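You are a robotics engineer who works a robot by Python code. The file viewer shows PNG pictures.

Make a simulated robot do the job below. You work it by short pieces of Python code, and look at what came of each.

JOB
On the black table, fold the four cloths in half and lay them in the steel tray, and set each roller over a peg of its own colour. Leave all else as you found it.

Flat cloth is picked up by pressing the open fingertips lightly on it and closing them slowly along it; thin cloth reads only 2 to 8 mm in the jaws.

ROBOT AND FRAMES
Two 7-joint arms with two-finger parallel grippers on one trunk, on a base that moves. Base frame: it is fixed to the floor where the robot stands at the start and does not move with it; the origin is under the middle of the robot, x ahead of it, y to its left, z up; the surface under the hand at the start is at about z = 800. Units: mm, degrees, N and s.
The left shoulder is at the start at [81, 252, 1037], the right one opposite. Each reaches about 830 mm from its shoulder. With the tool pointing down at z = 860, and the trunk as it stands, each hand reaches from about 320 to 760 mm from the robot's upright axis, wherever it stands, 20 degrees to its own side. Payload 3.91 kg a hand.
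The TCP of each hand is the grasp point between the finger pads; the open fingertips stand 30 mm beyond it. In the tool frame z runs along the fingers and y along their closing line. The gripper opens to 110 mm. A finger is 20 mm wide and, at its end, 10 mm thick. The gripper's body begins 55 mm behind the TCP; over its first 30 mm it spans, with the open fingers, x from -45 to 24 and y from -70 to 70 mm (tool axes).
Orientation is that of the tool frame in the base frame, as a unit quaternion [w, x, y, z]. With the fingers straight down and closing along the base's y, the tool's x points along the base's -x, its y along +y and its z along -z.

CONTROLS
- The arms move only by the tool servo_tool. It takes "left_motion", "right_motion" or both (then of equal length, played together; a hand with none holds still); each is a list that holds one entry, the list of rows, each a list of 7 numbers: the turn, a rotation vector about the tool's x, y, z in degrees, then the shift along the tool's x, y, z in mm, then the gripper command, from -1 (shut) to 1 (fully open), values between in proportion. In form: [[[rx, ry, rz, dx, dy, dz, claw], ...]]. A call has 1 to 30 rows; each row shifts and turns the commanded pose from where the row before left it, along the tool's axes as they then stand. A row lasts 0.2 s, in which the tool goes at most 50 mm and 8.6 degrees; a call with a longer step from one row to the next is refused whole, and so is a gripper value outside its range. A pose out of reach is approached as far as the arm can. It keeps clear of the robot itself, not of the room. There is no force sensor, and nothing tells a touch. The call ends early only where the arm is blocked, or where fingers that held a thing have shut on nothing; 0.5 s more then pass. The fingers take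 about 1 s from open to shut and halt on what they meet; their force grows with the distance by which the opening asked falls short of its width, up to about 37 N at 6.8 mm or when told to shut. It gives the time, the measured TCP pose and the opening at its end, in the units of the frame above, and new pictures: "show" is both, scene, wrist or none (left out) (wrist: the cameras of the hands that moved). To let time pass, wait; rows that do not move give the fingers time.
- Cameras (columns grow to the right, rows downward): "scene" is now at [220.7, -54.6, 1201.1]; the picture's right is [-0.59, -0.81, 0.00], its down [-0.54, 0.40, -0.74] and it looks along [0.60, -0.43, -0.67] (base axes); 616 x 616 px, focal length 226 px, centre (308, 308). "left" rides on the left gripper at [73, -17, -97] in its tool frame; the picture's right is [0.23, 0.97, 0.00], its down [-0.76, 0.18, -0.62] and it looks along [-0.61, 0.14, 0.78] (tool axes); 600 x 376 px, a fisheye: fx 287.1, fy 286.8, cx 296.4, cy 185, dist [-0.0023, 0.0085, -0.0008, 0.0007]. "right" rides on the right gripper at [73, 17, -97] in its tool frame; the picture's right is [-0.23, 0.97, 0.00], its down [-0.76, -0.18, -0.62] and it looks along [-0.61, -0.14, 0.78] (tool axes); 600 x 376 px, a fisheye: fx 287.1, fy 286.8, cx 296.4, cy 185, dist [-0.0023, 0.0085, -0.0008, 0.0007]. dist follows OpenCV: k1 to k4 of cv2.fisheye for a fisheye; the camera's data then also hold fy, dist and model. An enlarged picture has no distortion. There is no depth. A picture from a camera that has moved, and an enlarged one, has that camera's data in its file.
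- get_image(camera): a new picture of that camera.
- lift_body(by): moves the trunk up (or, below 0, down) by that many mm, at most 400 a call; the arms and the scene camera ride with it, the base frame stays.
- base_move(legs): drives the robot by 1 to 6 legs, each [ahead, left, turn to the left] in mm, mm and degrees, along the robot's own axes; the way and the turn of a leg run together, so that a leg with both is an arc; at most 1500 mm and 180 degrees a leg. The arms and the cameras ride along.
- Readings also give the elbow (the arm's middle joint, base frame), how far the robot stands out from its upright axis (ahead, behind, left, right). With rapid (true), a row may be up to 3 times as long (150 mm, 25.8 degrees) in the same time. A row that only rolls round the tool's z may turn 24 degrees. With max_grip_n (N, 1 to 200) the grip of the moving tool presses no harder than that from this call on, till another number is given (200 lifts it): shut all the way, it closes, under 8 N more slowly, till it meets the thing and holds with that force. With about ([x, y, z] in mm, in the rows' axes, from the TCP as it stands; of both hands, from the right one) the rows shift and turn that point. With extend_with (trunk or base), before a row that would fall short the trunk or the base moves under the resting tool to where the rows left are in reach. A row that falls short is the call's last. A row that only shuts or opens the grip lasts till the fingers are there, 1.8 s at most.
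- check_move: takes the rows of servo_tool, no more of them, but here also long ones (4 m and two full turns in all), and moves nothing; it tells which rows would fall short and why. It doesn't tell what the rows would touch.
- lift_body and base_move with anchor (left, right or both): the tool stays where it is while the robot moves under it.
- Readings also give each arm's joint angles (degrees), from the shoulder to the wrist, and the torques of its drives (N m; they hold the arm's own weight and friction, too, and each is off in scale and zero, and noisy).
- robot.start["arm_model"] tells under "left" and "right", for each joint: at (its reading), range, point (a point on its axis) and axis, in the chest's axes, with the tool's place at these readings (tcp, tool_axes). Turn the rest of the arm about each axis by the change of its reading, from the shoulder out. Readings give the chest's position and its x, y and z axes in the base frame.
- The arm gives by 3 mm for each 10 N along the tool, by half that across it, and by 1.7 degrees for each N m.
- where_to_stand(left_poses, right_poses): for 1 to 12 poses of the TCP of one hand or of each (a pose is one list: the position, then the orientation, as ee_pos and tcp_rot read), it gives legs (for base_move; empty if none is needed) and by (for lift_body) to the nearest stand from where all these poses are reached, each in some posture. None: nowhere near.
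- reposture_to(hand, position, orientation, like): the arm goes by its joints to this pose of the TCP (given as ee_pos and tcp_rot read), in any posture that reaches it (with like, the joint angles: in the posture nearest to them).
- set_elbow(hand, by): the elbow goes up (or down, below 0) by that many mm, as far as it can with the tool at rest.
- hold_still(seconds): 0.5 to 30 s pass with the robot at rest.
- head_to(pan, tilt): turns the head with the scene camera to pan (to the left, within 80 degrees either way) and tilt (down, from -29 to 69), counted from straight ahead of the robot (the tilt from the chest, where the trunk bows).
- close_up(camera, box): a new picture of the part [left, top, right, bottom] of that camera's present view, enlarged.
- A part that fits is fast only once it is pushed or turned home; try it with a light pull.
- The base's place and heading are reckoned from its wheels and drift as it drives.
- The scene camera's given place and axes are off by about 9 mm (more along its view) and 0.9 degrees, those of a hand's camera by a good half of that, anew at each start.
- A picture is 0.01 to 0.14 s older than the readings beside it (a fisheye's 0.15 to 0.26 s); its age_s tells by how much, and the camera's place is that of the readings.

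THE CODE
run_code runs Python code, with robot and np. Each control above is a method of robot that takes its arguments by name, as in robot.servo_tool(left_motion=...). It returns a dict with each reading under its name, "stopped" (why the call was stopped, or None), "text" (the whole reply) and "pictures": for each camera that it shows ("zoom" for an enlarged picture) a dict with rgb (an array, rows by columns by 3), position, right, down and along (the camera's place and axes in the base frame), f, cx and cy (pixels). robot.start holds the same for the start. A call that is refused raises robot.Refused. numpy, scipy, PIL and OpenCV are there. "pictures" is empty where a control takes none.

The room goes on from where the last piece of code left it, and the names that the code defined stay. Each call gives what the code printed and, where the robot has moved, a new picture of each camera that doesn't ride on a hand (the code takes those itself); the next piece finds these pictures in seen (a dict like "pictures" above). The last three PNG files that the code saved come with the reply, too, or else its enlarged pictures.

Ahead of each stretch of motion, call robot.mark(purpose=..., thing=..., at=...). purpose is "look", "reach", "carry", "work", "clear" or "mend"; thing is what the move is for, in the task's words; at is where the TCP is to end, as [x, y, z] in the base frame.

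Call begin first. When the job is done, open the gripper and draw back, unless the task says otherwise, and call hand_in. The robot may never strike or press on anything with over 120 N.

Request:
begin()

```text
The code runs in /workdir/runs/start0.
t: 0.0
left_ee_pos: [444.8, 344.3, 1005.3]
left_tcp_rot: [0.003, -0.003, 1.0, 0.003]
left_width: 110.1
left_joint angles: [5.6, 122.2, 41.1, 112.6, 118.6, -86.7, 40.8]
left_joint torques: [11.2, 9.13, 7.16, -3.13, -0.08, 0.09, 0.24]
left_elbow: [191.9, 522.9, 1197.1]
right_ee_pos: [416.1, -429.6, 994.9]
right_tcp_rot: [0.002, -0.004, 1.0, 0.002]
right_width: 110.1
right_joint angles: [23.7, 112.9, 21.4, 112.3, 114.8, -90.2, 28.3]
right_joint torques: [6.79, 12.6, 7.86, -3.25, -0.01, -0.11, -0.07]
right_elbow: [133.0, -554.0, 1170.0]
trunk travel left (down, up): [-298.0, 216.0]
robot x, y, heading: [-0.5, 0.9, 0.3]
stands out: [500.0, 320.0, 600.0, 630.0]
chest position: [64.4, 0.0, 1047.9]
chest axes: [[0.8318, 0.0, -0.5551], [0.0, 1.0, 0.0], [0.5551, 0.0, 0.8318]]
head pan, tilt: [-36.1, 42.4]
at 0 s; pictures: scene
```

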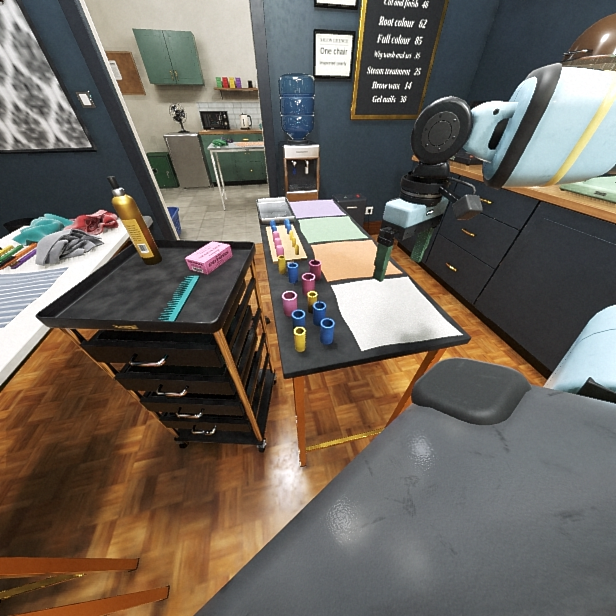

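```python
import cv2, numpy as np
from PIL import Image
print(robot.start.keys())
p=robot.start['pictures']['scene']
print({k:v for k,v in p.items() if k!='rgb'})
r=robot.close_up(camera='scene',box=[240,180,480,420])
z=r['pictures']['zoom']; print({k:v for k,v in z.items() if k!='rgb'}, z['rgb'].shape)
Image.fromarray(z['rgb']).save('a.png')
for c in ['left','right']:
    r=robot.get_image(camera=c)
    Image.fromarray(r['pictures'][c]['rgb']).save(c+'.png')
    print({k:v for k,v in r['pictures'][c].items() if k!='rgb'})
print(robot.start['arm_model'])
print([m for m in dir(robot) if not m.startswith('_')])
```

```text
dict_keys(['stopped', 'text', 't', 'left_ee_pos', 'left_tcp_rot', 'left_width', 'left_joint angles', 'left_joint torques', 'left_elbow', 'right_ee_pos', 'right_tcp_rot', 'right_width', 'right_joint angles', 'right_joint torques', 'right_elbow', 'trunk travel left (down, up)', 'robot x, y, heading', 'stands out', 'chest position', 'chest axes', 'head pan, tilt', 'pictures', 'arm_model'])
{'position': array([ 220.7,  -54.6, 1201.1]), 'right': array([-0.5889, -0.8082,  0.    ]), 'down': array([-0.5448,  0.397 , -0.7386]), 'along': array([ 0.597 , -0.435 , -0.6741]), 'f': 225.6, 'cx': 308.0, 'cy': 308.0, 'age_s': 0.03}
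{'position': array([ 220.7,  -54.6, 1201.1]), 'right': array([-0.5889, -0.8082,  0.    ]), 'down': array([-0.5448,  0.397 , -0.7386]), 'along': array([ 0.597 , -0.435 , -0.6741]), 'f': 579.0, 'cx': 174.5, 'cy': 328.5, 'age_s': 0.03} (616, 616, 3)
{'position': array([ 371.8,  325.8, 1101.9]), 'right': array([-0.2331,  0.9725,  0.0031]), 'down': array([0.7557, 0.1792, 0.6299]), 'along': array([ 0.6121,  0.1492, -0.7767]), 'f': 287.1, 'cx': 296.4, 'cy': 185.0, 'fy': 286.8, 'dist': array([-0.0023,  0.0085, -0.0008,  0.0007]), 'model': 'fisheye', 'age_s': 0.214}
{'position': array([ 342.4, -414.2, 1092.5]), 'right': array([0.2179, 0.976 , 0.0051]), 'down': array([ 0.7606, -0.1731,  0.6256]), 'along': array([ 0.6115, -0.1324, -0.7801]), 'f': 287.1, 'cx': 296.4, 'cy': 185.0, 'fy': 286.8, 'dist': array([-0.0023,  0.0085, -0.0008,  0.0007]), 'model': 'fisheye', 'age_s': 0.183}
{'left': {'at': [5.61, 122.19, 41.13, 112.57, 118.62, -86.73, 40.79], 'range': [[-66.0, 170.0], [-23.0, 147.0], [-147.0, 147.0], [2.0, 144.0], [-164.0, 164.0], [-115.0, 115.0], [-172.0, 172.0]], 'point': [[20.0, 182.0, 0.0], [20.0, 252.0, 0.0], [14.8, 336.5, 52.9], [23.5, 523.1, 195.3], [95.2, 478.8, 254.2], [233.4, 343.4, 332.7], [264.3, 343.6, 287.2]], 'axis': [[0.0, -1.0, 0.0], [0.9952, 0.0, 0.0977], [0.0521, -0.8463, -0.5302], [0.7169, 0.4013, -0.5701], [-0.6619, 0.6484, -0.3761], [-0.5354, -0.7601, -0.3681], [-0.5614, -0.0052, 0.8275]], 'slides': [False, False, False, False, False, False, False], 'tcp': [340.1, 344.3, 175.5], 'tool_axes': [[-0.8275, -0.0047, -0.5615], [-0.0068, 1.0, 0.0017], [0.5614, 0.0052, -0.8275]]}, 'right': {'at': [23.66, 112.93, 21.37, 112.28, 114.85, -90.23, 28.26], 'range': [[-66.0, 170.0], [-23.0, 147.0], [-147.0, 147.0], [2.0, 144.0], [-164.0, 164.0], [-115.0, 115.0], [-172.0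, 172.0]], 'point': [[20.0, -182.0, 0.0], [20.0, -252.0, 0.0], [4.4, -344.0, 35.6], [-10.5, -554.3, 139.2], [64.5, -531.0, 205.5], [215.8, -430.6, 308.9], [246.5, -430.3, 263.2]], 'axis': [[0.0, -1.0, 0.0], [-0.916, 0.0, -0.4013], [-0.1563, -0.921, 0.3568], [-0.6779, 0.3628, 0.6394], [0.724, 0.4806, 0.4949], [0.4008, -0.8769, 0.2653], [0.5586, 0.0043, -0.8294]], 'slides': [False, False, False, False, False, False, False], 'tcp': [321.9, -429.7, 151.3], 'tool_axes': [[-0.8294, -0.0082, -0.5586], [-0.0092, 1.0, -0.001], [0.5586, 0.0043, -0.8294]]}}
['Refused', 'start']
at 0 s; pictures: a.png, left.png, right.png
```

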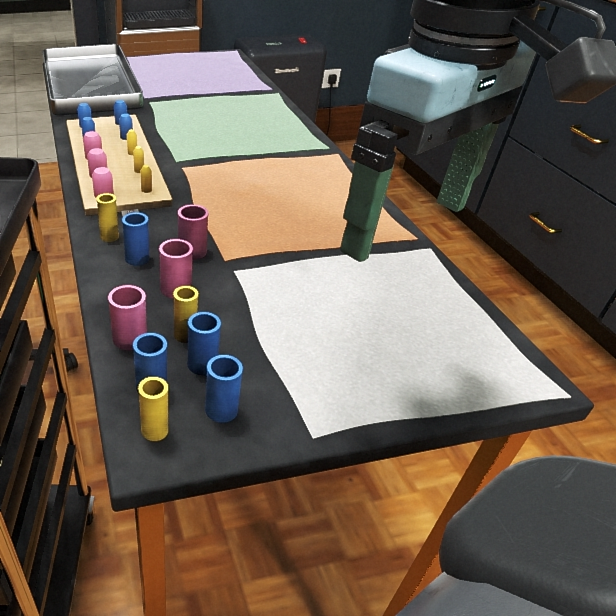

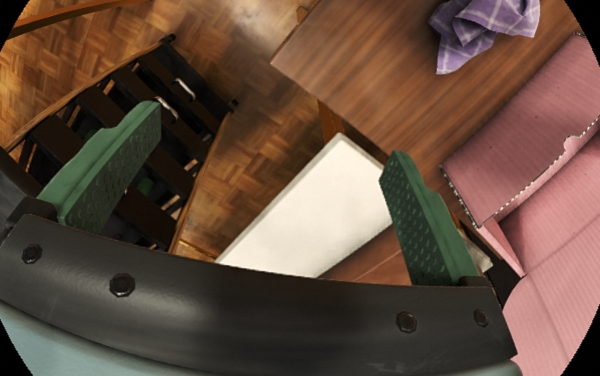

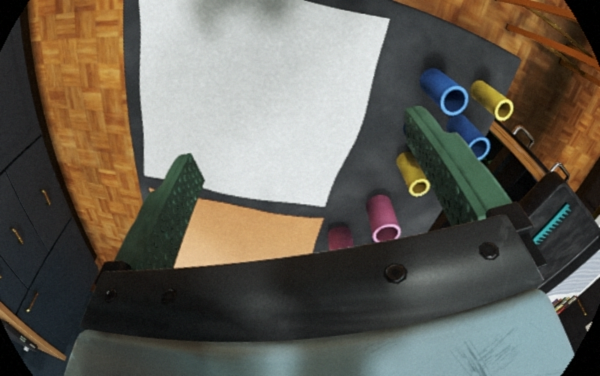

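```python
def ray(p,u,v):
    if p.get('model')=='fisheye':
        K=np.array([[p['f'],0,p['cx']],[0,p['fy'],p['cy']],[0,0,1.]])
        q=cv2.fisheye.undistortPoints(np.array([[[u,v]]],float),K,np.array(p['dist'],float))[0,0]
        x,y=q
    else:
        x=(u-p['cx'])/p['f']; y=(v-p['cy'])/p['f']
    d=p['along']+x*p['right']+y*p['down']
    return d/np.linalg.norm(d)
def hit(p,u,v,z=800):
    d=ray(p,u,v); o=np.array(p['position'],float)
    return o+d*(z-o[2])/d[2]
def proj(p,P):
    P=np.asarray(P,float); D=P-p['position']
    x=D@p['right']; y=D@p['down']; w=D@p['along']
    if p.get('model')=='fisheye':
        r=np.hypot(x,y)+1e-9; th=np.arctan2(r,w); k=p['dist']
        td=th*(1+k[0]*th**2+k[1]*th**4+k[2]*th**6+k[3]*th**8)
        return np.stack([p['cx']+p['f']*td*x/r,p['cy']+p['fy']*td*y/r],-1)
    w=np.where(w>1,w,np.nan)
    return np.stack([p['cx']+p['f']*x/w,p['cy']+p['f']*y/w],-1)
def topview(p,x0,x1,y0,y1,z=800,s=1.0,grid=100):
    xs=np.arange(x1,x0,-s); ys=np.arange(y1,y0,-s)
    X,Y=np.meshgrid(xs,ys,indexing='ij')
    uv=np.nan_to_num(proj(p,np.stack([X,Y,np.full_like(X,z)],-1)),nan=-10).astype(np.float32)
    im=cv2.remap(np.ascontiguousarray(p['rgb']),uv[...,0],uv[...,1],cv2.INTER_CUBIC)
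    if grid:
        for x in np.arange(np.ceil(x0/grid)*grid,x1,grid):
            r=int((x1-x)/s); cv2.line(im,(0,r),(im.shape[1],r),(255,0,0),1); cv2.putText(im,str(int(x)),(2,r-2),0,0.4,(255,255,0),1)
        for y in np.arange(np.ceil(y0/grid)*grid,y1,grid):
            c=int((y1-y)/s); cv2.line(im,(c,0),(c,im.shape[0]),(255,0,0),1); cv2.putText(im,str(int(y)),(c+2,10),0,0.4,(255,255,0),1)
    return im
def save(im,n): Image.fromarray(im).save(n)
z0=z
save(topview(z,200,1700,-1400,0,s=1.5),'top.png')
for uv in [(113,500),(590,405),(313,438),(570,398),(430,248),(234,270),(45,48),(243,50)]:
    print(uv,hit(z,*uv).round())
pr=robot.get_image(camera='right')['pictures']['right']
for uv in [(390,18),(326,206),(145,176)]:
    print(uv,hit(pr,*uv).round())
```

```text
(113, 500) [ 444. -159.  800.]
(590, 405) [ 274. -555.  800.]
(313, 438) [ 395. -327.  800.]
(570, 398) [ 289. -549.  800.]
(430, 248) [ 511. -649.  800.]
(234, 270) [ 616. -428.  800.]
(45, 48) [1480. -621.  800.]
(243, 50) [1214. -962.  800.]
(390, 18) [ 384. -327.  800.]
(326, 206) [ 618. -432.  800.]
(145, 176) [ 509. -667.  800.]
at 0 s; pictures: top.png
```

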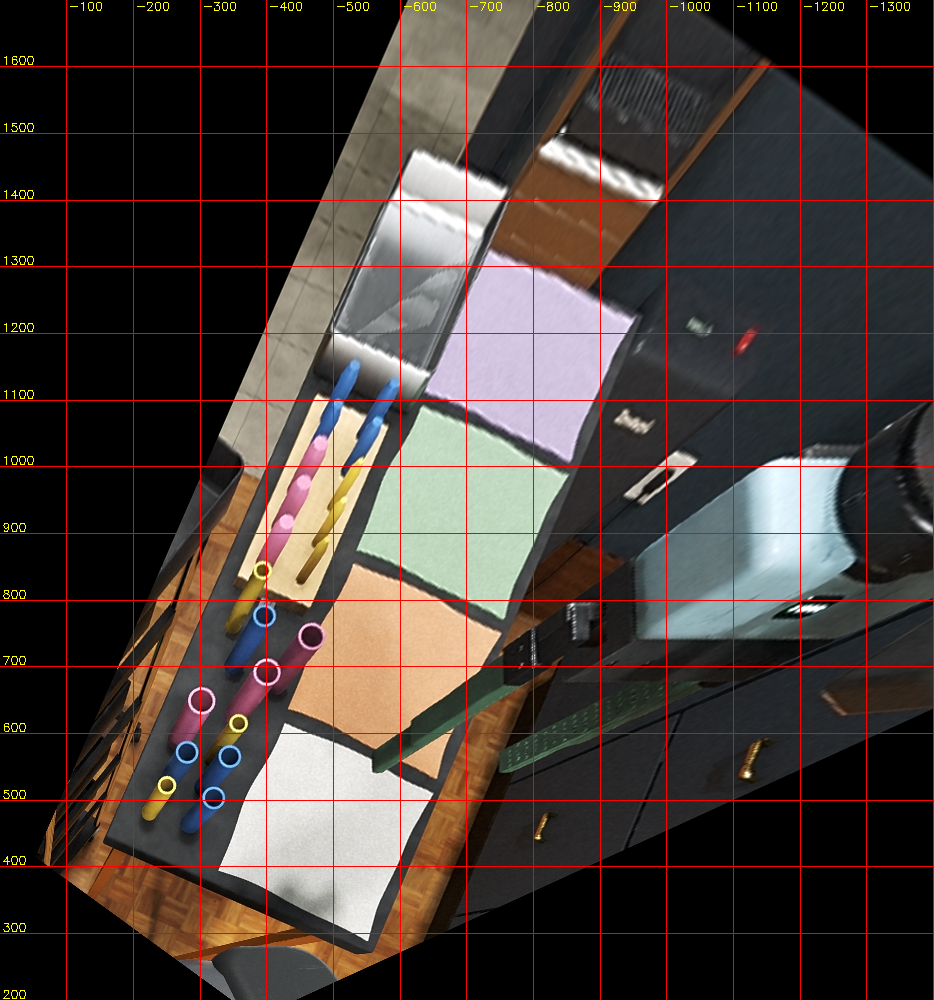

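```python
p0=robot.start['pictures']['scene']
for uv in [(425,268),(470,308),(545,380),(303,464),(265,452),(180,445)]:
    print(uv,hit(p0,*uv,z=0).round())
robot.mark(purpose='look',thing='aisle beside the black table',at=[416,-430,995])
r=robot.head_to(pan=-80,tilt=35)
p1=r['pictures']['scene']
print(r['text'])
save(topview(p1,-1500,2000,-2500,1000,z=0,s=4,grid=500),'top.png')
```

```text
(425, 268) [ 1079. -2099.     0.]
(470, 308) [  531. -1864.     0.]
(545, 380) [  -37. -1582.     0.]
(303, 464) [ 457. -199.    0.]
(265, 452) [600. -83.   0.]
(180, 445) [863. 229.   0.]
t: 1.5
left_ee_pos: [444.8, 344.3, 1005.3]
left_tcp_rot: [0.003, -0.003, 1.0, 0.003]
left_width: 110.1
left_joint angles: [5.6, 122.2, 41.1, 112.6, 118.6, -86.7, 40.8]
left_joint torques: [11.0, 9.26, 7.5, -3.16, -0.07, 0.09, 0.23]
left_elbow: [191.9, 522.9, 1197.1]
right_ee_pos: [416.1, -429.6, 994.9]
right_tcp_rot: [0.002, -0.004, 1.0, 0.002]
right_width: 110.1
right_joint angles: [23.7, 112.9, 21.4, 112.3, 114.8, -90.2, 28.3]
right_joint torques: [7.39, 12.49, 7.79, -3.37, -0.02, -0.15, -0.06]
right_elbow: [133.0, -554.0, 1170.0]
trunk travel left (down, up): [-298.0, 216.0]
robot x, y, heading: [-0.5, 0.9, 0.3]
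stands out: [500.0, 320.0, 610.0, 630.0]
chest position: [64.4, 0.0, 1047.9]
chest axes: [[0.8318, 0.0, -0.5551], [0.0, 1.0, 0.0], [0.5551, 0.0, 0.8318]]
head pan, tilt: [-80.0, 34.9]
at 2 s; pictures: scene, top.png
```

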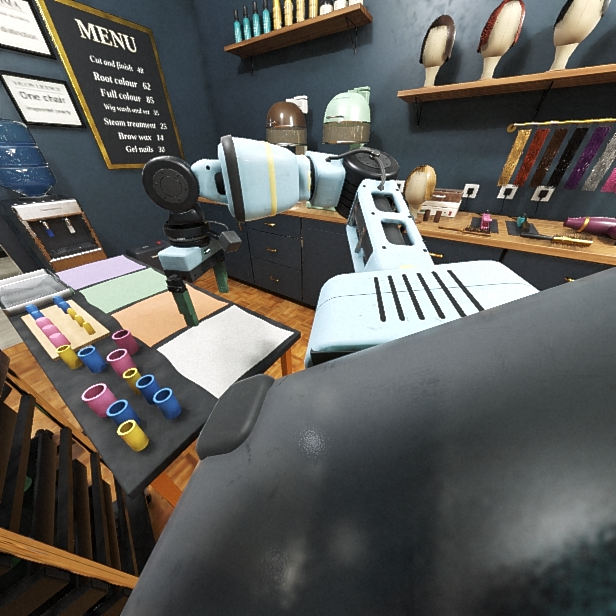

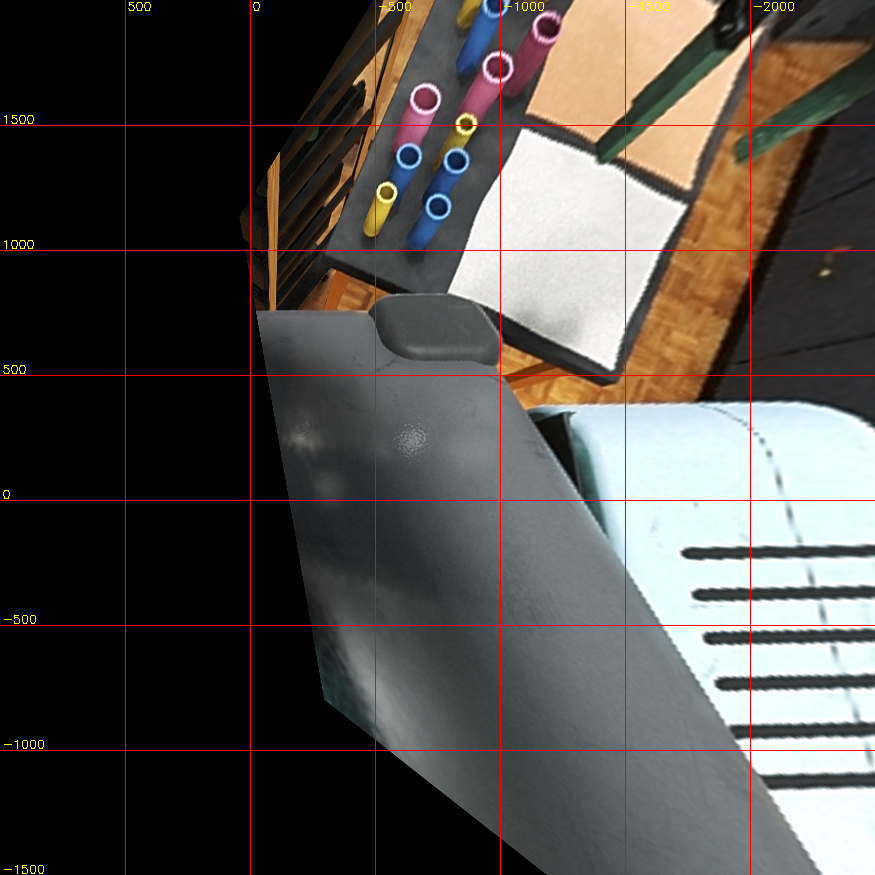

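```python
from scipy.spatial.transform import Rotation as Rot, Slerp
def q2R(q): return Rot.from_quat([q[1],q[2],q[3],q[0]]).as_matrix()
def R2q(R):
    q=Rot.from_matrix(R).as_quat(); return [float(q[3]),float(q[0]),float(q[1]),float(q[2])]
def Rz(a): return Rot.from_euler('z',a,degrees=True).as_matrix()
Rdown=np.array([[-1,0,0],[0,1,0],[0,0,-1.]])
ang=-23.4
U=np.array([np.cos(np.radians(ang)),np.sin(np.radians(ang)),0]); N=np.array([U[1],-U[0],0])
def un(P): return np.array([np.dot(P,U),np.dot(P,N),P[2]]).round()
for nm,uv,zz in [('wall',(372,228),0),('cab',(400,243),0),('trolley',(40,318),800),('trolley',(218,328),800),('trolley',(255,243),800),('bottle',(152,262),800),('shred',(365,202),600),('shred',(340,198),600)]:
    print(nm,un(hit(p0,*uv,z=zz)))
# candidate poses: far roller, far tray, cloth ends
def T(u,n,z): return U*u+N*n+np.array([0,0,z])
H=ang+90
def pose(P,R): return [float(x) for x in P]+R2q(R)
RL=Rz(H-90)@Rdown; RR=Rz(H+90)@Rdown
for name,L,R_ in [('white',[pose(T(520,270,830),RL)],[pose(T(710,270,830),RR)]),('tray',[pose(T(1260,20,850),RL),pose(T(1260,270,830),RL)],[pose(T(1450,20,850),RR),pose(T(1450,270,830),RR)])]:
    print(name,robot.where_to_stand(left_poses=L,right_poses=R_)['text'])
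r=robot.close_up(camera='scene',box=[100,200,340,440]); save(r['pictures']['zoom']['rgb'],'a.png')
```

```text
wall [2822. 1394.    0.]
cab [2361. 1532.    0.]
trolley [ 765. -607.  800.]
trolley [ 631. -168.  800.]
trolley [1060.  -59.  800.]
bottle [ 995. -407.  800.]
shred [2015.  841.  600.]
shred [2158.  676.  600.]
white legs: [[0.0, -300.0, 0.0]]
by: 0.0
tray legs: [[900.0, -975.0, 0.0], [0.0, 0.0, 60.0]]
by: 100.0
at 2 s; pictures: scene, a.png
```

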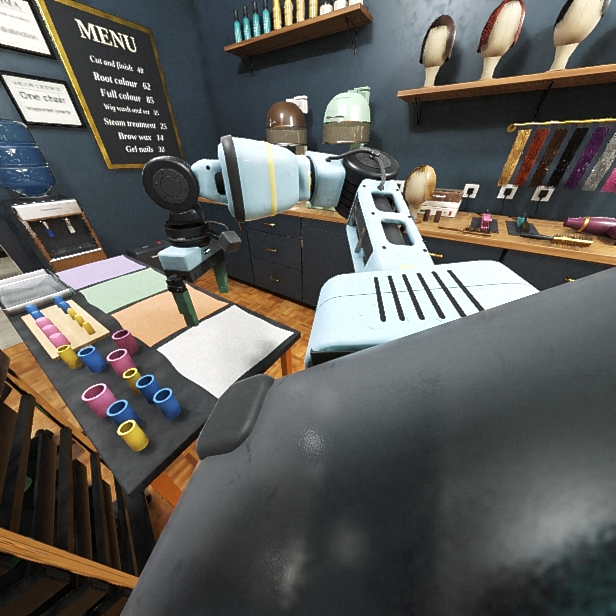

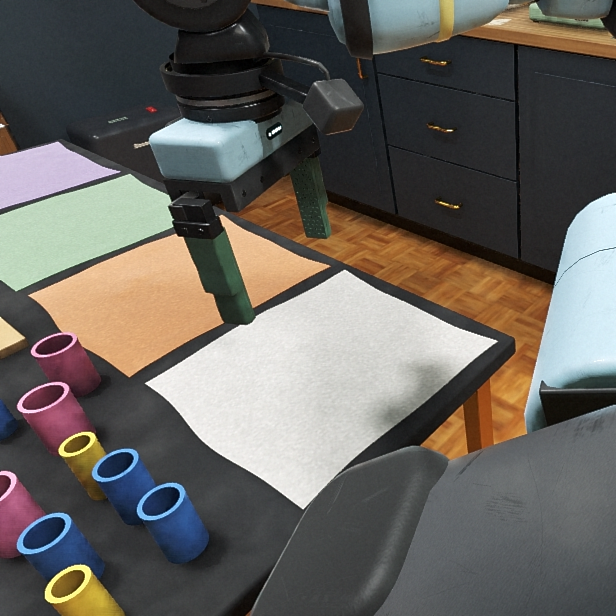

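```python
for rows in ([[0,48,0,0,0,0,1]],[[0,-48,0,0,0,0,1]],[[0,0,135,0,0,0,1]],[[0,0,-150,0,0,0,1]],[[0,0,-90,0,0,0,1]]):
    r=robot.check_move(right_motion=[rows]); print(rows, r['text'])
print(r.keys())
print((Rdown@Rot.from_rotvec([0,48,0],degrees=True).as_matrix())[:,2])
```

```text
[[0, 48, 0, 0, 0, 0, 1]] every row is in reach
[[0, -48, 0, 0, 0, 0, 1]] every row is in reach
[[0, 0, 135, 0, 0, 0, 1]] every row is in reach
[[0, 0, -150, 0, 0, 0, 1]] every row is in reach
[[0, 0, -90, 0, 0, 0, 1]] every row is in reach
dict_keys(['stopped', 'text', 'every row is in reach', 'pictures'])
[-0.74314483  0.         -0.66913061]
at 2 s; pictures: scene
```

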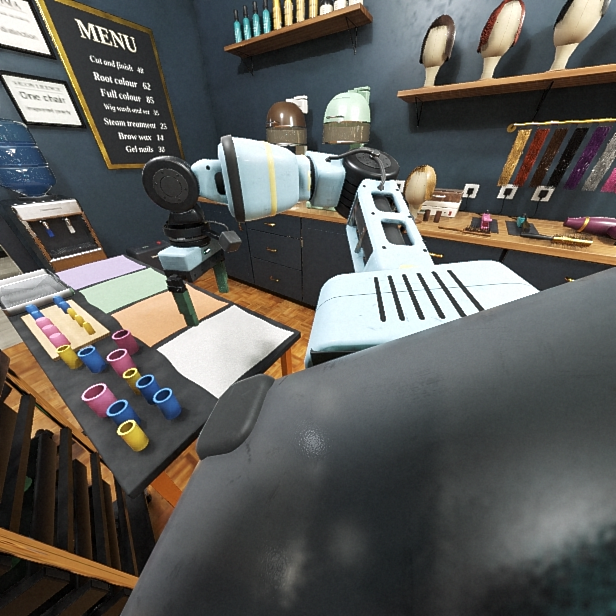

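```python
import time
S=dict(robot.start); S.update({k:v for k,v in r.items() if k.startswith(('left','right','robot'))})
GRIP={'left':1.0,'right':1.0}
def upd(r):
    for k,v in r.items():
        if k not in('pictures','text'): S[k]=v
    return r
def cur(h): return np.array(S[h+'_ee_pos'],float), q2R(S[h+'_tcp_rot'])
def claw(w): return float(np.clip(w/110*2-1,-1,1))
def rows_from(poses,grips):
    rows=[]
    for (P0,R0),(P1,R1),g in zip(poses[:-1],poses[1:],grips):
        rv=Rot.from_matrix(R0.T@R1).as_rotvec(degrees=True); d=R0.T@(P1-P0)
        rows.append([float(x) for x in rv]+[float(x) for x in d]+[float(g)])
    return rows
def seg(P0,R0,P1,R1,n,ease=False):
    rv=Rot.from_matrix(R0.T@R1).as_rotvec()
    out=[]
    for i in range(1,n+1):
        t=i/n
        if ease: t=0.5*t+0.5*(3*t*t-2*t**3)
        out.append((P0+(P1-P0)*t,R0@Rot.from_rotvec(rv*t).as_matrix()))
    return out
def brief(r):
    print('t',r.get('t'),'stopped',r.get('stopped'))
    for h in('left','right'):
        print(' ',h,r[h+'_ee_pos'],r[h+'_tcp_rot'],'w',r[h+'_width'],'q',r[h+'_joint angles'],'elb',r[h+'_elbow'])
    print('  base',r['robot x, y, heading'],'chest',r['chest position'],'trunk',r['trunk travel left (down, up)'],'out',r['stands out'])
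P,R=cur('right')
P1=np.array([300,-590,1005.]); R1=R@Rot.from_rotvec([0,45,0],degrees=True).as_matrix()
poses=[(P,R)]+seg(P,R,P1,R1,7,True)
rows=rows_from(poses,[1]*7)
ck=robot.check_move(right_motion=[rows]); print(ck['text'])
if 'every row' in ck['text']:
    robot.mark(purpose='look',thing='floor of the aisle beside the black table',at=P1.tolist())
    r=upd(robot.servo_tool(right_motion=[rows],show='wrist')); brief(r); print(R2q(R1))
    pr=r['pictures']['right']; save(pr['rgb'],'right.png')
    save(topview(pr,-1200,1000,-1900,300,z=0,s=3,grid=500),'top.png')
```

```text
every row is in reach
t 3.4 stopped None
  left [444.7, 344.4, 1005.3] [0.003, -0.003, 1.0, 0.003] w 110.1 q [5.7, 122.2, 41.2, 112.5, 118.7, -86.8, 40.8] elb [191.9, 522.9, 1197.1]
  right [299.8, -590.1, 1005.8] [-0.381, -0.003, 0.924, 0.002] w 110.1 q [21.5, 131.9, -16.4, 88.8, 126.4, -110.7, -13.0] elb [155.1, -505.0, 1241.0]
  base [-0.5, 0.9, 0.3] chest [64.4, 0.0, 1047.4] trunk [-298.0, 216.0] out [500.0, 320.0, 610.0, 660.0]
[-0.38083110335424647, -0.004460831465118921, 0.9246338038369437, 0.0003170215313266635]
at 3 s; pictures: scene, right.png, top.png
```

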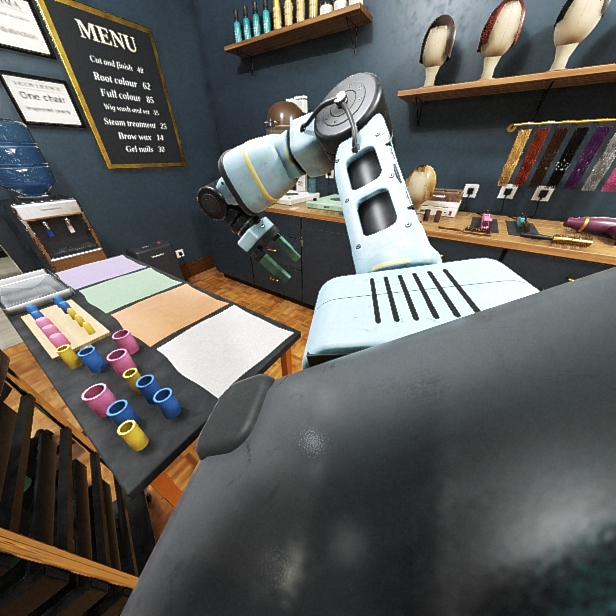

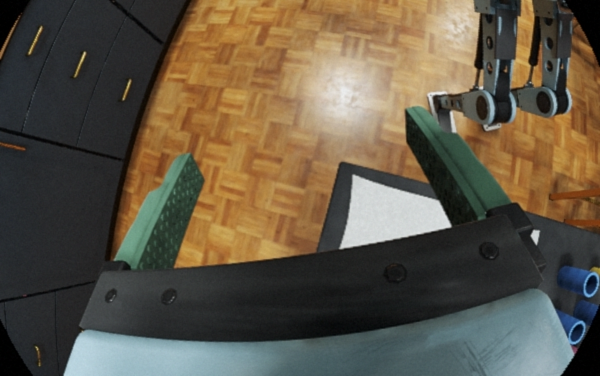

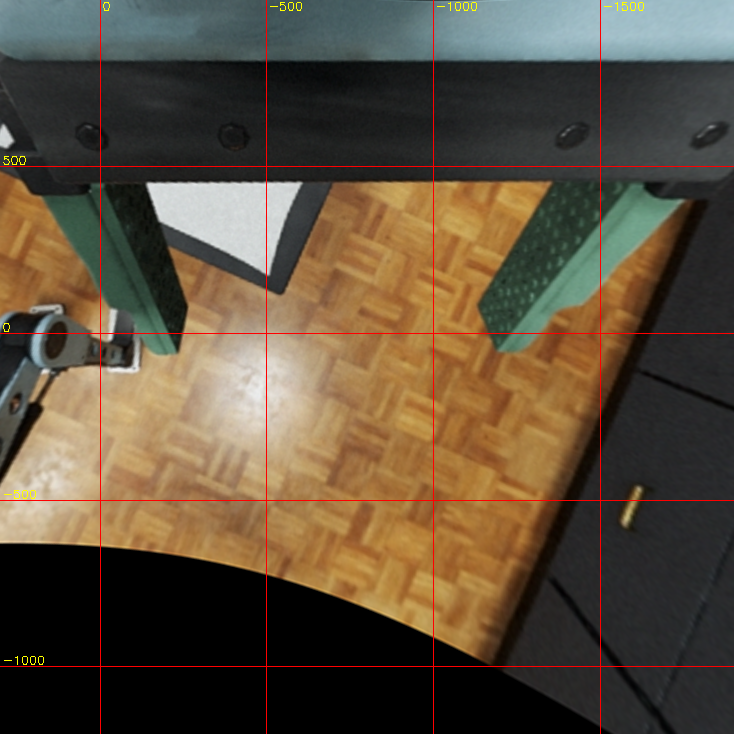

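```python
def leg_to(x0,y0,h0,x1,y1,h1):
    th=np.radians(h1-h0); d=Rz(-h0)[:2,:2]@np.array([x1-x0,y1-y0])
    if abs(th)>1e-4:
        V=np.array([[np.sin(th),-(1-np.cos(th))],[1-np.cos(th),np.sin(th)]])/th
        d=np.linalg.solve(V,d)
    return [float(d[0]),float(d[1]),float(h1-h0)]
x,y,h=S['robot x, y, heading']
A=T(120,740,0); B=T(720,690,0)
legs=[leg_to(x,y,h,A[0],A[1],H),leg_to(A[0],A[1],H,B[0],B[1],H)]
print(legs,A,B)
robot.mark(purpose='reach',thing='white cloth',at=T(710,260,1000).tolist())
r=upd(robot.base_move(legs=legs[:1])); brief(r)
print(un(np.array(r['robot x, y, heading'])))
```

```text
[[-586.1788713051399, -535.5341284026713, 66.3], [50.000000000000064, -600.0, 0.0]] [-183.75888399 -726.79616988    0.        ] [ 386.75128595 -919.19717298    0.        ]
t 8.7 stopped None
  left [-326.8, -182.0, 1005.0] [0.002, -0.532, 0.847, 0.004] w 110.1 q [5.7, 122.2, 41.2, 112.5, 118.7, -86.8, 40.8] elb [-598.0, -331.1, 1197.0]
  right [450.1, -721.0, 1005.7] [-0.323, -0.493, 0.782, -0.202] w 110.1 q [21.6, 131.9, -16.3, 88.9, 126.3, -110.6, -12.9] elb [310.0, -815.0, 1241.2]
  base [-210.1, -733.2, 63.9] chest [-183.7, -674.7, 1047.4] trunk [-297.0, 217.0] out [500.0, 320.0, 610.0, 660.0]
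[ 98. 756.  64.]
at 9 s; pictures: scene
```

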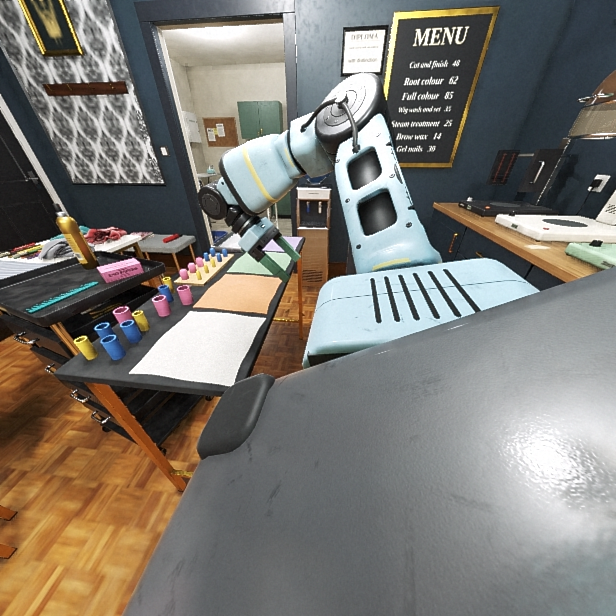

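```python
pr=robot.get_image(camera='right')['pictures']['right']; save(pr['rgb'],'right.png')
pA=r['pictures']['scene']
x,y,h=S['robot x, y, heading']
B=T(720,680,0)
r=upd(robot.base_move(legs=[leg_to(x,y,h,B[0],B[1],H)])); brief(r)
print(un(np.array(r['robot x, y, heading'])))
robot.mark(purpose='look',thing='cloths, tray and rollers on the black table',at=S['right_ee_pos'])
r=upd(robot.head_to(pan=-12,tilt=58))
pB=r['pictures']['scene']; print({k:v for k,v in pB.items() if k!='rgb'})
```

```text
t 14.4 stopped None
  left [239.1, -356.9, 1004.9] [0.002, -0.547, 0.837, 0.004] w 110.1 q [5.7, 122.2, 41.2, 112.5, 118.7, -86.8, 40.8] elb [-26.0, -515.1, 1197.0]
  right [1034.1, -869.0, 1005.9] [-0.32, -0.506, 0.774, -0.208] w 110.1 q [21.6, 131.9, -16.3, 88.8, 126.3, -110.6, -12.9] elb [897.8, -968.1, 1240.9]
  base [375.5, -905.2, 66.0] chest [399.0, -844.3, 1047.6] trunk [-297.0, 217.0] out [500.0, 320.0, 610.0, 660.0]
[704. 682.  66.]
{'position': array([ 477.2, -709.1, 1177.3]), 'right': array([ 0.81  , -0.5865,  0.    ]), 'down': array([-0.4979, -0.6876, -0.5285]), 'along': array([ 0.31  ,  0.4281, -0.8489]), 'f': 225.6, 'cx': 308.0, 'cy': 308.0, 'age_s': 0.033}
at 16 s; pictures: scene, right.png
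```

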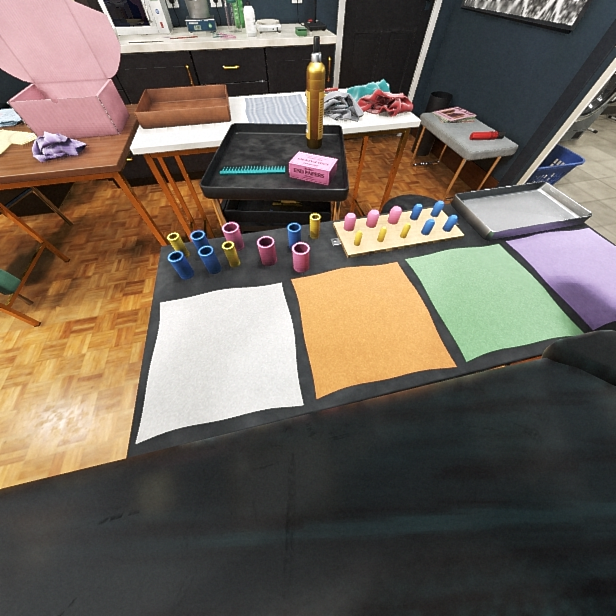

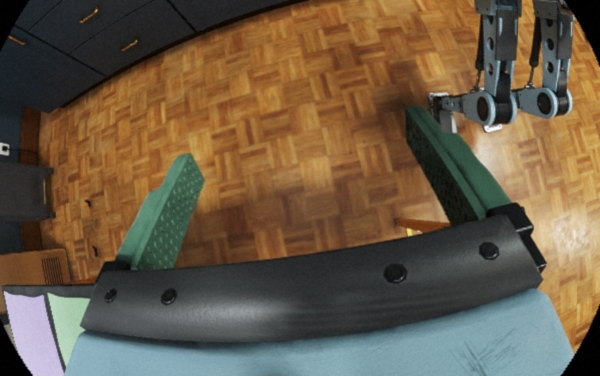

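```python
RT=Rz(ang); OT=T(472,400,0)
def tb(P): return (np.asarray(P,float)-OT)@RT      # base -> table (a right, b ahead)
def bs(Q): return np.asarray(Q,float)@RT.T+OT
def toT(p):
    q=dict(p); q['position']=tb(p['position'])
    for k in('right','down','along'): q[k]=np.asarray(p[k])@RT
    return q
def top(p,a0,a1,b0,b1,z=800,s=1.0,grid=50):
    A_,B_=np.meshgrid(np.arange(a0,a1,s),np.arange(b1,b0,-s))
    uv=np.nan_to_num(proj(p,np.stack([A_,B_,np.full_like(A_,z)],-1)),nan=-10).astype(np.float32)
    im=cv2.remap(np.ascontiguousarray(p['rgb']),uv[...,0],uv[...,1],cv2.INTER_CUBIC)
    if grid:
        ov=im.copy()
        for a in np.arange(np.ceil(a0/grid)*grid,a1,grid):
            c=int(round((a-a0)/s)); cv2.line(ov,(c,0),(c,im.shape[0]),(255,0,0),1)
        for b in np.arange(np.ceil(b0/grid)*grid,b1,grid):
            c=int(round((b1-b)/s)); cv2.line(ov,(0,c),(im.shape[1],c),(255,0,0),1)
        im=cv2.addWeighted(im,0.6,ov,0.4,0)
        for a in np.arange(np.ceil(a0/grid)*grid,a1,grid): cv2.putText(im,str(int(a)),(int((a-a0)/s)+2,10),0,0.35,(255,255,0),1)
        for b in np.arange(np.ceil(b0/grid)*grid,b1,grid): cv2.putText(im,str(int(b)),(2,int((b1-b)/s)-2),0,0.35,(255,255,0),1)
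    return im
def zoom(cam,box): return toT(robot.close_up(camera=cam,box=[int(b) for b in box])['pictures']['zoom'])
def pic(cam): return toT(robot.get_image(camera=cam)['pictures'][cam])
sB=pic('scene')
zw=zoom('scene',[110,210,360,460]); zt=zoom('scene',[436,130,616,310]); 
lB=pic('left')
save(top(sB,-60,1140,-50,520,s=1),'top.png'); save(zt['rgb'],'a.png'); save(lB['rgb'],'left.png')
print(sB['position'],lB['position'])
```

```text
[ 247.57007663  -61.26083166 1177.3       ] [ -92.05941929   92.82922481 1102.        ]
at 16 s; pictures: top.png, a.png, left.png
```

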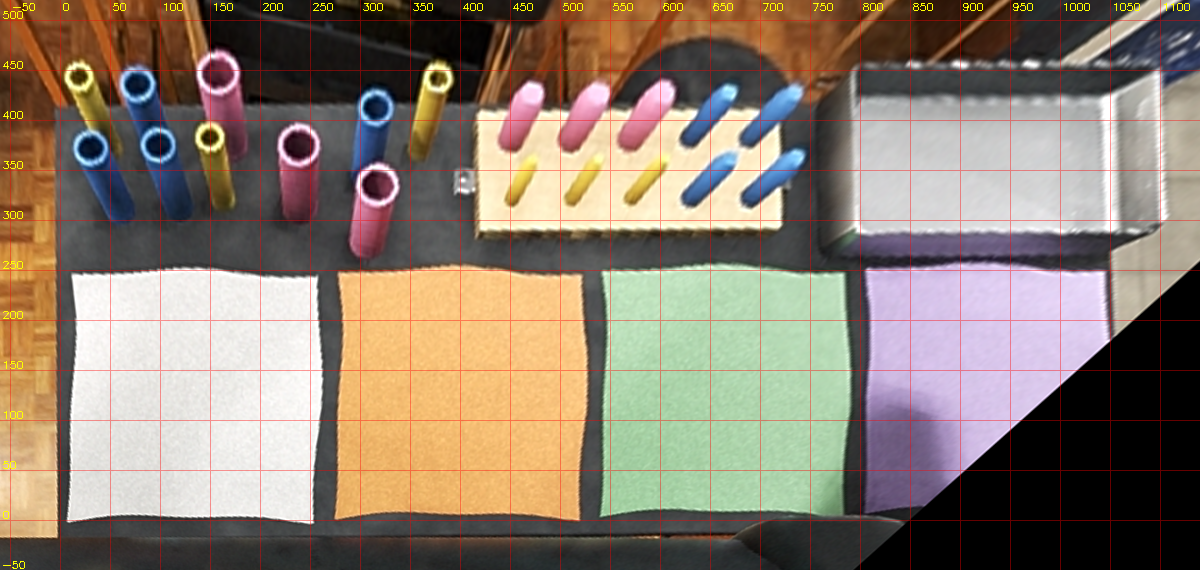

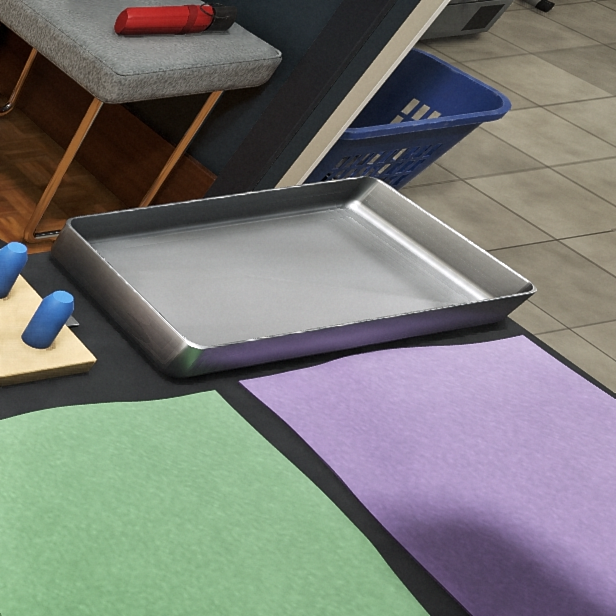

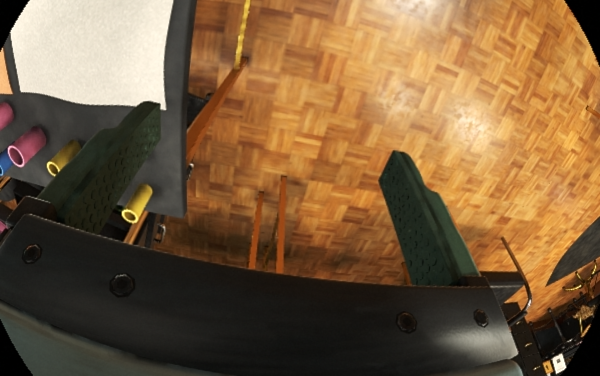

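```python
def tri(obs):
    M=np.zeros((3,3)); v=np.zeros(3); rs=[]
    for p,(u_,v_) in obs:
        d=ray(p,u_,v_); Q=np.eye(3)-np.outer(d,d); M+=Q; v+=Q@p['position']; rs.append((Q,p['position']))
    X=np.linalg.solve(M,v)
    return X,[round(float(np.linalg.norm(Q@(X-o))),1) for Q,o in rs]
zl=zoom('left',[0,0,240,240]); save(zl['rgb'],'left.png'); save(zw['rgb'],'a.png')
save(np.hstack([top(zw,-30,400,-30,480,s=1),top(zl,-30,400,-30,480,s=1)]),'top.png')
print(zl['rgb'].shape,{k:v for k,v in zl.items() if k!='rgb'})
```

```text
(600, 600, 3) {'position': array([ -92.05941929,   92.82922481, 1102.        ]), 'right': array([-0.97481584, -0.22298559,  0.0034    ]), 'down': array([-0.17099866,  0.75748814,  0.63      ]), 'along': array([-0.14303636,  0.61355552, -0.7766    ]), 'f': 244.2, 'cx': 523.5, 'cy': 523.5, 'age_s': 0.217}
at 16 s; pictures: left.png, a.png, top.png
```

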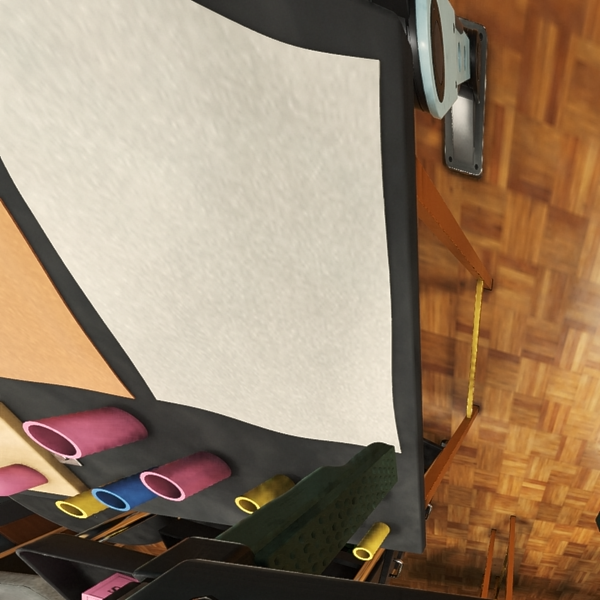

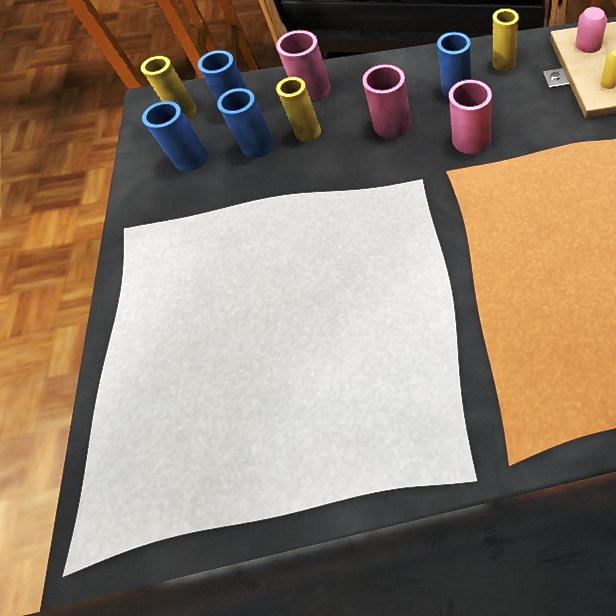

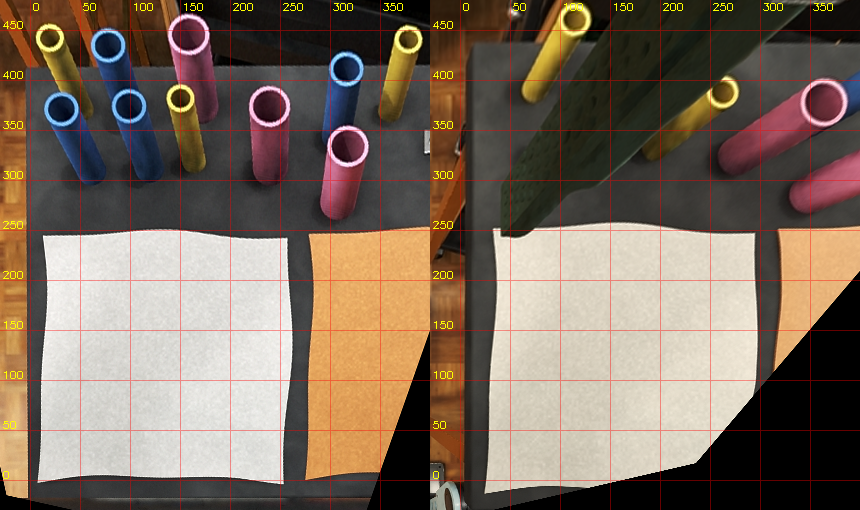

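```python
def subpix(p,uv,w=5):
    g=cv2.cvtColor(np.ascontiguousarray(p['rgb']),cv2.COLOR_RGB2GRAY)
    c=np.array([[uv]],np.float32); cv2.cornerSubPix(g,c,(w,w),(-1,-1),(3,40,0.01)); return tuple(float(x) for x in c[0,0])
pts={'nl':((63,577),(379,60)),'fl':((124,228),(400,453)),'fr':((423,180),(157,400)),'ofl':((447,172),(134,399))}
for k,(a,b) in pts.items():
    a=subpix(zw,a); b=subpix(zl,b)
    X,e=tri([(zw,a),(zl,b)]); print(k,np.round(a,1),np.round(b,1),X.round(1),e)
# start pictures (same stand): scene vs right hand
```

```text
nl [ 61.8 576.7] [378.8  59.6] [ 17.6  -6.  817.7] [1.0, 1.0]
fl [123.4 227.7] [400.9 452.8] [ 22.8 237.1 817.6] [5.1, 5.1]
fr [422.  178.7] [156.3 399.4] [257.3 229.  825. ] [5.2, 5.2]
ofl [445.5 171.2] [134.3 398.4] [277.2 232.3 825.5] [5.4, 5.4]
at 16 s; pictures: none, as the robot has not moved
```

```python
z0T=toT(z0)
r0=toT({'position': np.array([ 342.4, -414.2, 1092.5]), 'right': np.array([0.2179, 0.976 , 0.0051]), 'down': np.array([ 0.7606, -0.1731,  0.6256]), 'along': np.array([ 0.6115, -0.1324, -0.7801]), 'f': 287.1, 'cx': 296.4, 'cy': 185.0, 'fy': 286.8, 'dist': np.array([-0.0023,  0.0085, -0.0008,  0.0007]), 'model': 'fisheye'})
for a,b in [((313,438),(390,18)),((234,270),(326,206)),((430,248),(145,176))]:
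    X,e=tri([(z0T,a),(r0,b)]); print(X.round(1),e)
for a,b in [((313,438),(124,228)),((234,270),(423,180)),((430,248),(477,482)),((570,398),(63,577))]:
    X,e=tri([(z0T,a),(zw,b)]); print('two stands',X.round(1),e)
```

```text
[ 13.9 255.2 803.1] [4.8, 4.8]
[269.4 250.1 796. ] [0.3, 0.3]
[288.8 -25.8 769.9] [2.7, 2.7]
two stands [ 16.  251.4 798.5] [6.7, 6.7]
two stands [260.9 248.6 797. ] [5.3, 5.3]
two stands [ 2.564e+02 -6.000e-01  7.953e+02] [4.6, 4.6]
two stands [ 10.4   1.6 796.6] [5.8, 5.8]
at 16 s; pictures: none, as the robot has not moved
```

```python
def curT(h):
    P,R=cur(h); return tb(P),RT.T@R
def Rx(a): return Rot.from_euler('x',a,degrees=True).as_matrix()
def Ry(a): return Rot.from_euler('y',a,degrees=True).as_matrix()
RLc=Rdown.copy(); RRc=Rz(180)@Rdown
from scipy.interpolate import PchipInterpolator
def path(h,way,n_each,start=None,w0=None):
    """way: list of (P,R,width); n_each rows per leg; smooth through via points"""
    P,R=start if start else curT(h)
    w0=WID[h] if w0 is None else w0
    Ps=[P]+[np.array(w[0],float) for w in way]; Rs=[R]+[w[1] for w in way]; Ws=[w0]+[w[2] for w in way]
    ts=np.concatenate([[0],np.cumsum(n_each)]); tt=np.arange(0,ts[-1]+1)
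    PP=PchipInterpolator(ts,np.array(Ps))(tt) if len(ts)>2 else np.array([Ps[0]+(Ps[1]-Ps[0])*t/ts[-1] for t in tt])
    RR_=Slerp(ts,Rot.from_matrix(np.array(Rs)))(tt).as_matrix()
    ww=np.interp(tt,ts,Ws)
    return [(PP[i],RR_[i]) for i in range(len(tt))],ww[1:]
WID={'left':110.,'right':110.}
CMD={}
def mk(h,way,n,start=None):
    poses,ww=path(h,way,n,start); rows=rows_from(poses,[claw(w) for w in ww])
    a=np.array(rows); mx=(np.linalg.norm(a[:,:3],axis=1).max(),np.linalg.norm(a[:,3:6],axis=1).max())
    return rows,mx
def plan(n,left=None,right=None,start=None):
    kw={}
    for h,way in(('left',left),('right',right)):
        if way:
            rows,mx=mk(h,way,n,(start or {}).get(h)); kw[h+'_motion']=[rows]
            if mx[0]>8.6 or mx[1]>50: print('STEP',h,np.round(mx,1))
    return kw
def state():
    for h in('left','right'):
        P,R=curT(h); print(' ',h,P.round(1),'x',R[:,0].round(3),'z',R[:,2].round(3),'w',S[h+'_width'],'q',S[h+'_joint angles'],'elb',tb(S[h+'_elbow']).round())
    x,y,hh=S['robot x, y, heading']; print('  base',tb([x,y,0]).round(1)[:2],round(hh-H,1),'chest',tb(S['chest position']).round(),'t',S['t'],'stopped',S['stopped'])
def go(n,left=None,right=None,start=None,check=True,**extra):
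    kw=plan(n,left,right,start)
    if check:
        ck=robot.check_move(**kw)
        if 'every row is in reach' not in ck['text']: print('NOT MOVED:',ck['text']); return None
    r=upd(robot.servo_tool(**kw,**extra))
    for h,way in(('left',left),('right',right)):
        if way: WID[h]=way[-1][2]; CMD[h]=(np.array(way[-1][0],float),way[-1][1])
    state(); return r
def mark(purpose,thing,Q): robot.mark(purpose=purpose,thing=thing,at=[round(float(v),1) for v in bs(Q)])
state()
kw=plan([14,3,3],left=[((15,120,985),RLc,50),((42,120,920),RLc,50),((42,120,840),RLc,50)],right=[((330,120,985),RRc,50),((232,120,920),RRc,50),((232,120,840),RRc,50)])
print(robot.check_move(**kw)['text'])
```

```text
left [-110.1  167.3 1005.1] x [-0.005 -1.    -0.008] z [-0.004  0.008 -1.   ] w 110.1 q [5.7, 122.2, 41.2, 112.5, 118.7, -86.8, 40.8] elb [-291.  -83. 1197.]
  right [ 822.8   13.1 1005.4] x [-0.002 -0.709  0.705] z [-0.005 -0.705 -0.709] w 110.1 q [21.6, 131.9, -16.3, 88.9, 126.3, -110.6, -12.9] elb [ 736. -132. 1241.]
  base [ 232.2 -281.7] -0.6 chest [ 230. -216. 1047.] t 16.2 stopped None
right hand would fall short: row 14, 15, 16, 17 (row 14: joint 2 at its end (1 is at the shoulder); short by 13.0 mm and 3.0 degrees; another posture of the arm reaches the last pose; with extend_with the robot looks for a place from which the rows are in reach)
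at 16 s; pictures: scene
```

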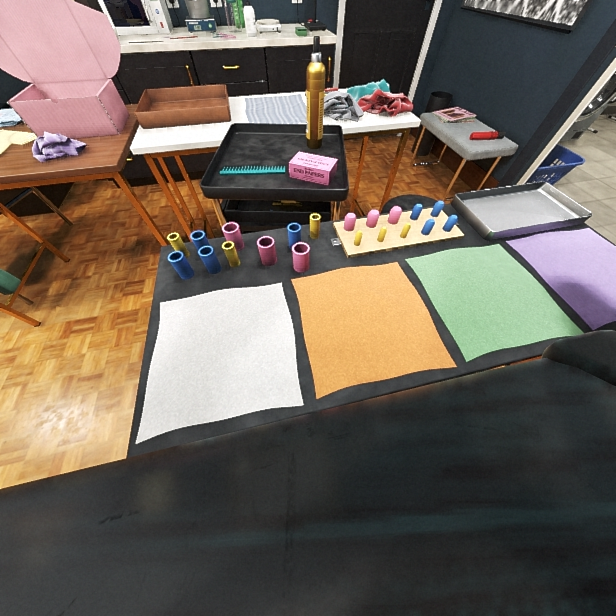

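```python
from scipy.optimize import least_squares
AM=robot.start['arm_model']
def fk(h,q,chest=None):
    m=AM[h]; R=np.eye(3); t=np.zeros(3); pts=[]
    for i in range(7):
        p=np.array(m['point'][i]); ax=np.array(m['axis'][i]); ax=ax/np.linalg.norm(ax)
        pts.append(R@p+t)
        Ri=Rot.from_rotvec(ax*np.radians(q[i]-m['at'][i])).as_matrix()
        t=R@(p-Ri@p)+t; R=R@Ri
    P=R@np.array(m['tcp'])+t; Rt=R@np.array(m['tool_axes']).T
    cp,cR=chest if chest else chestT()
    return cp+cR@P,cR@Rt,[cp+cR@p for p in pts]
def chestT(): return tb(S['chest position']),RT.T@np.array(S['chest axes']).T
for h in('left','right'):
    P,R,pts=fk(h,S[h+'_joint angles']); print(P.round(1),curT(h)[0].round(1),pts[3].round(),pts[5].round(), pts[1].round())
def ik(h,P,R,q0,chest=None,wq=0.02,elz=None):
    rg=np.array(AM[h]['range'])
    chest=chest or chestT()
    def f(q):
        p,r,pts=fk(h,q,chest)
        e=[(p-P),Rot.from_matrix(r.T@R).as_rotvec(degrees=True)*3,wq*(q-q0)]
        if elz is not None: e.append([0.3*(pts[3][2]-elz)])
        return np.concatenate(e)
    s=least_squares(f,np.clip(q0,rg[:,0]+1.1,rg[:,1]-1.1),bounds=(rg[:,0]+1,rg[:,1]-1))
    p,r,pts=fk(h,s.x,chest)
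    return s.x,np.linalg.norm(p-P),pts[3]
for h,P,R in[('left',(42,120,835),RLc),('right',(232,120,835),RRc),('right',(232,120,1000),RRc)]:
    for ez in(900,1000,1100,1200,1280):
        q,e,el=ik(h,np.array(P,float),R,np.array(S[h+'_joint angles']),elz=ez); print(h,P,ez,q.round(),round(e,1),el.round())
```

```text
[-110.   167.4 1005.4] [-110.1  167.3 1005.1] [-291.  -83. 1197.] [-109.  166. 1195.] [ -22. -197. 1036.]
[ 822.6   13.1 1005.2] [ 822.8   13.1 1005.4] [ 737. -131. 1241.] [ 824.  147. 1140.] [ 482. -202. 1036.]
left (42, 120, 835) 900 [-65. 130.  97. 130.  86. -95.  -9.] 1.5 [-253.   41. 1004.]
left (42, 120, 835) 1000 [-65. 130.  98. 130.  86. -94. -10.] 0.1 [-255.   39. 1004.]
left (42, 120, 835) 1100 [-38. 132.  68. 130.  93. -76. -10.] 0.0 [-247.   41. 1100.]
left (42, 120, 835) 1200 [-16. 144.  41. 130. 103. -54. -13.] 0.0 [-198.   35. 1200.]
left (42, 120, 835) 1280 [-12. 146.  36. 132. 106. -48. -15.] 5.7 [-191.   25. 1220.]
right (232, 120, 835) 900 [-65. 146.  95. 126.  82. -76.   1.] 49.9 [647.  85. 994.]
right (232, 120, 835) 1000 [-61. 146.  91. 126.  84. -74.   1.] 49.9 [ 647.   88. 1012.]
right (232, 120, 835) 1100 [-54. 146.  84. 126.  87. -68.   2.] 51.5 [ 647.   88. 1046.]
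right (232, 120, 835) 1200 [-47. 146.  78. 126.  90. -62.   2.] 55.2 [ 647.   85. 1078.]
right (232, 120, 835) 1280 [-42. 146.  74. 127.  93. -58.   1.] 59.2 [ 648.   81. 1100.]
right (232, 120, 1000) 900 [-50. 146. 107. 122. 104. -84.   0.] 55.8 [ 648.   85. 1079.]
right (232, 120, 1000) 1000 [-43. 146. 101. 122. 108. -80.  -0.] 52.6 [ 647.   79. 1110.]
right (232, 120, 1000) 1100 [-36. 146.  94. 121. 111. -76.  -2.] 51.1 [ 647.   69. 1141.]
right (232, 120, 1000) 1200 [-29. 146.  87. 122. 115. -71.  -3.] 51.6 [ 646.   56. 1171.]
right (232, 120, 1000) 1280 [-24. 146.  83. 122. 117. -67.  -5.] 53.1 [ 647.   44. 1191.]
at 16 s; pictures: none, as the robot has not moved
```

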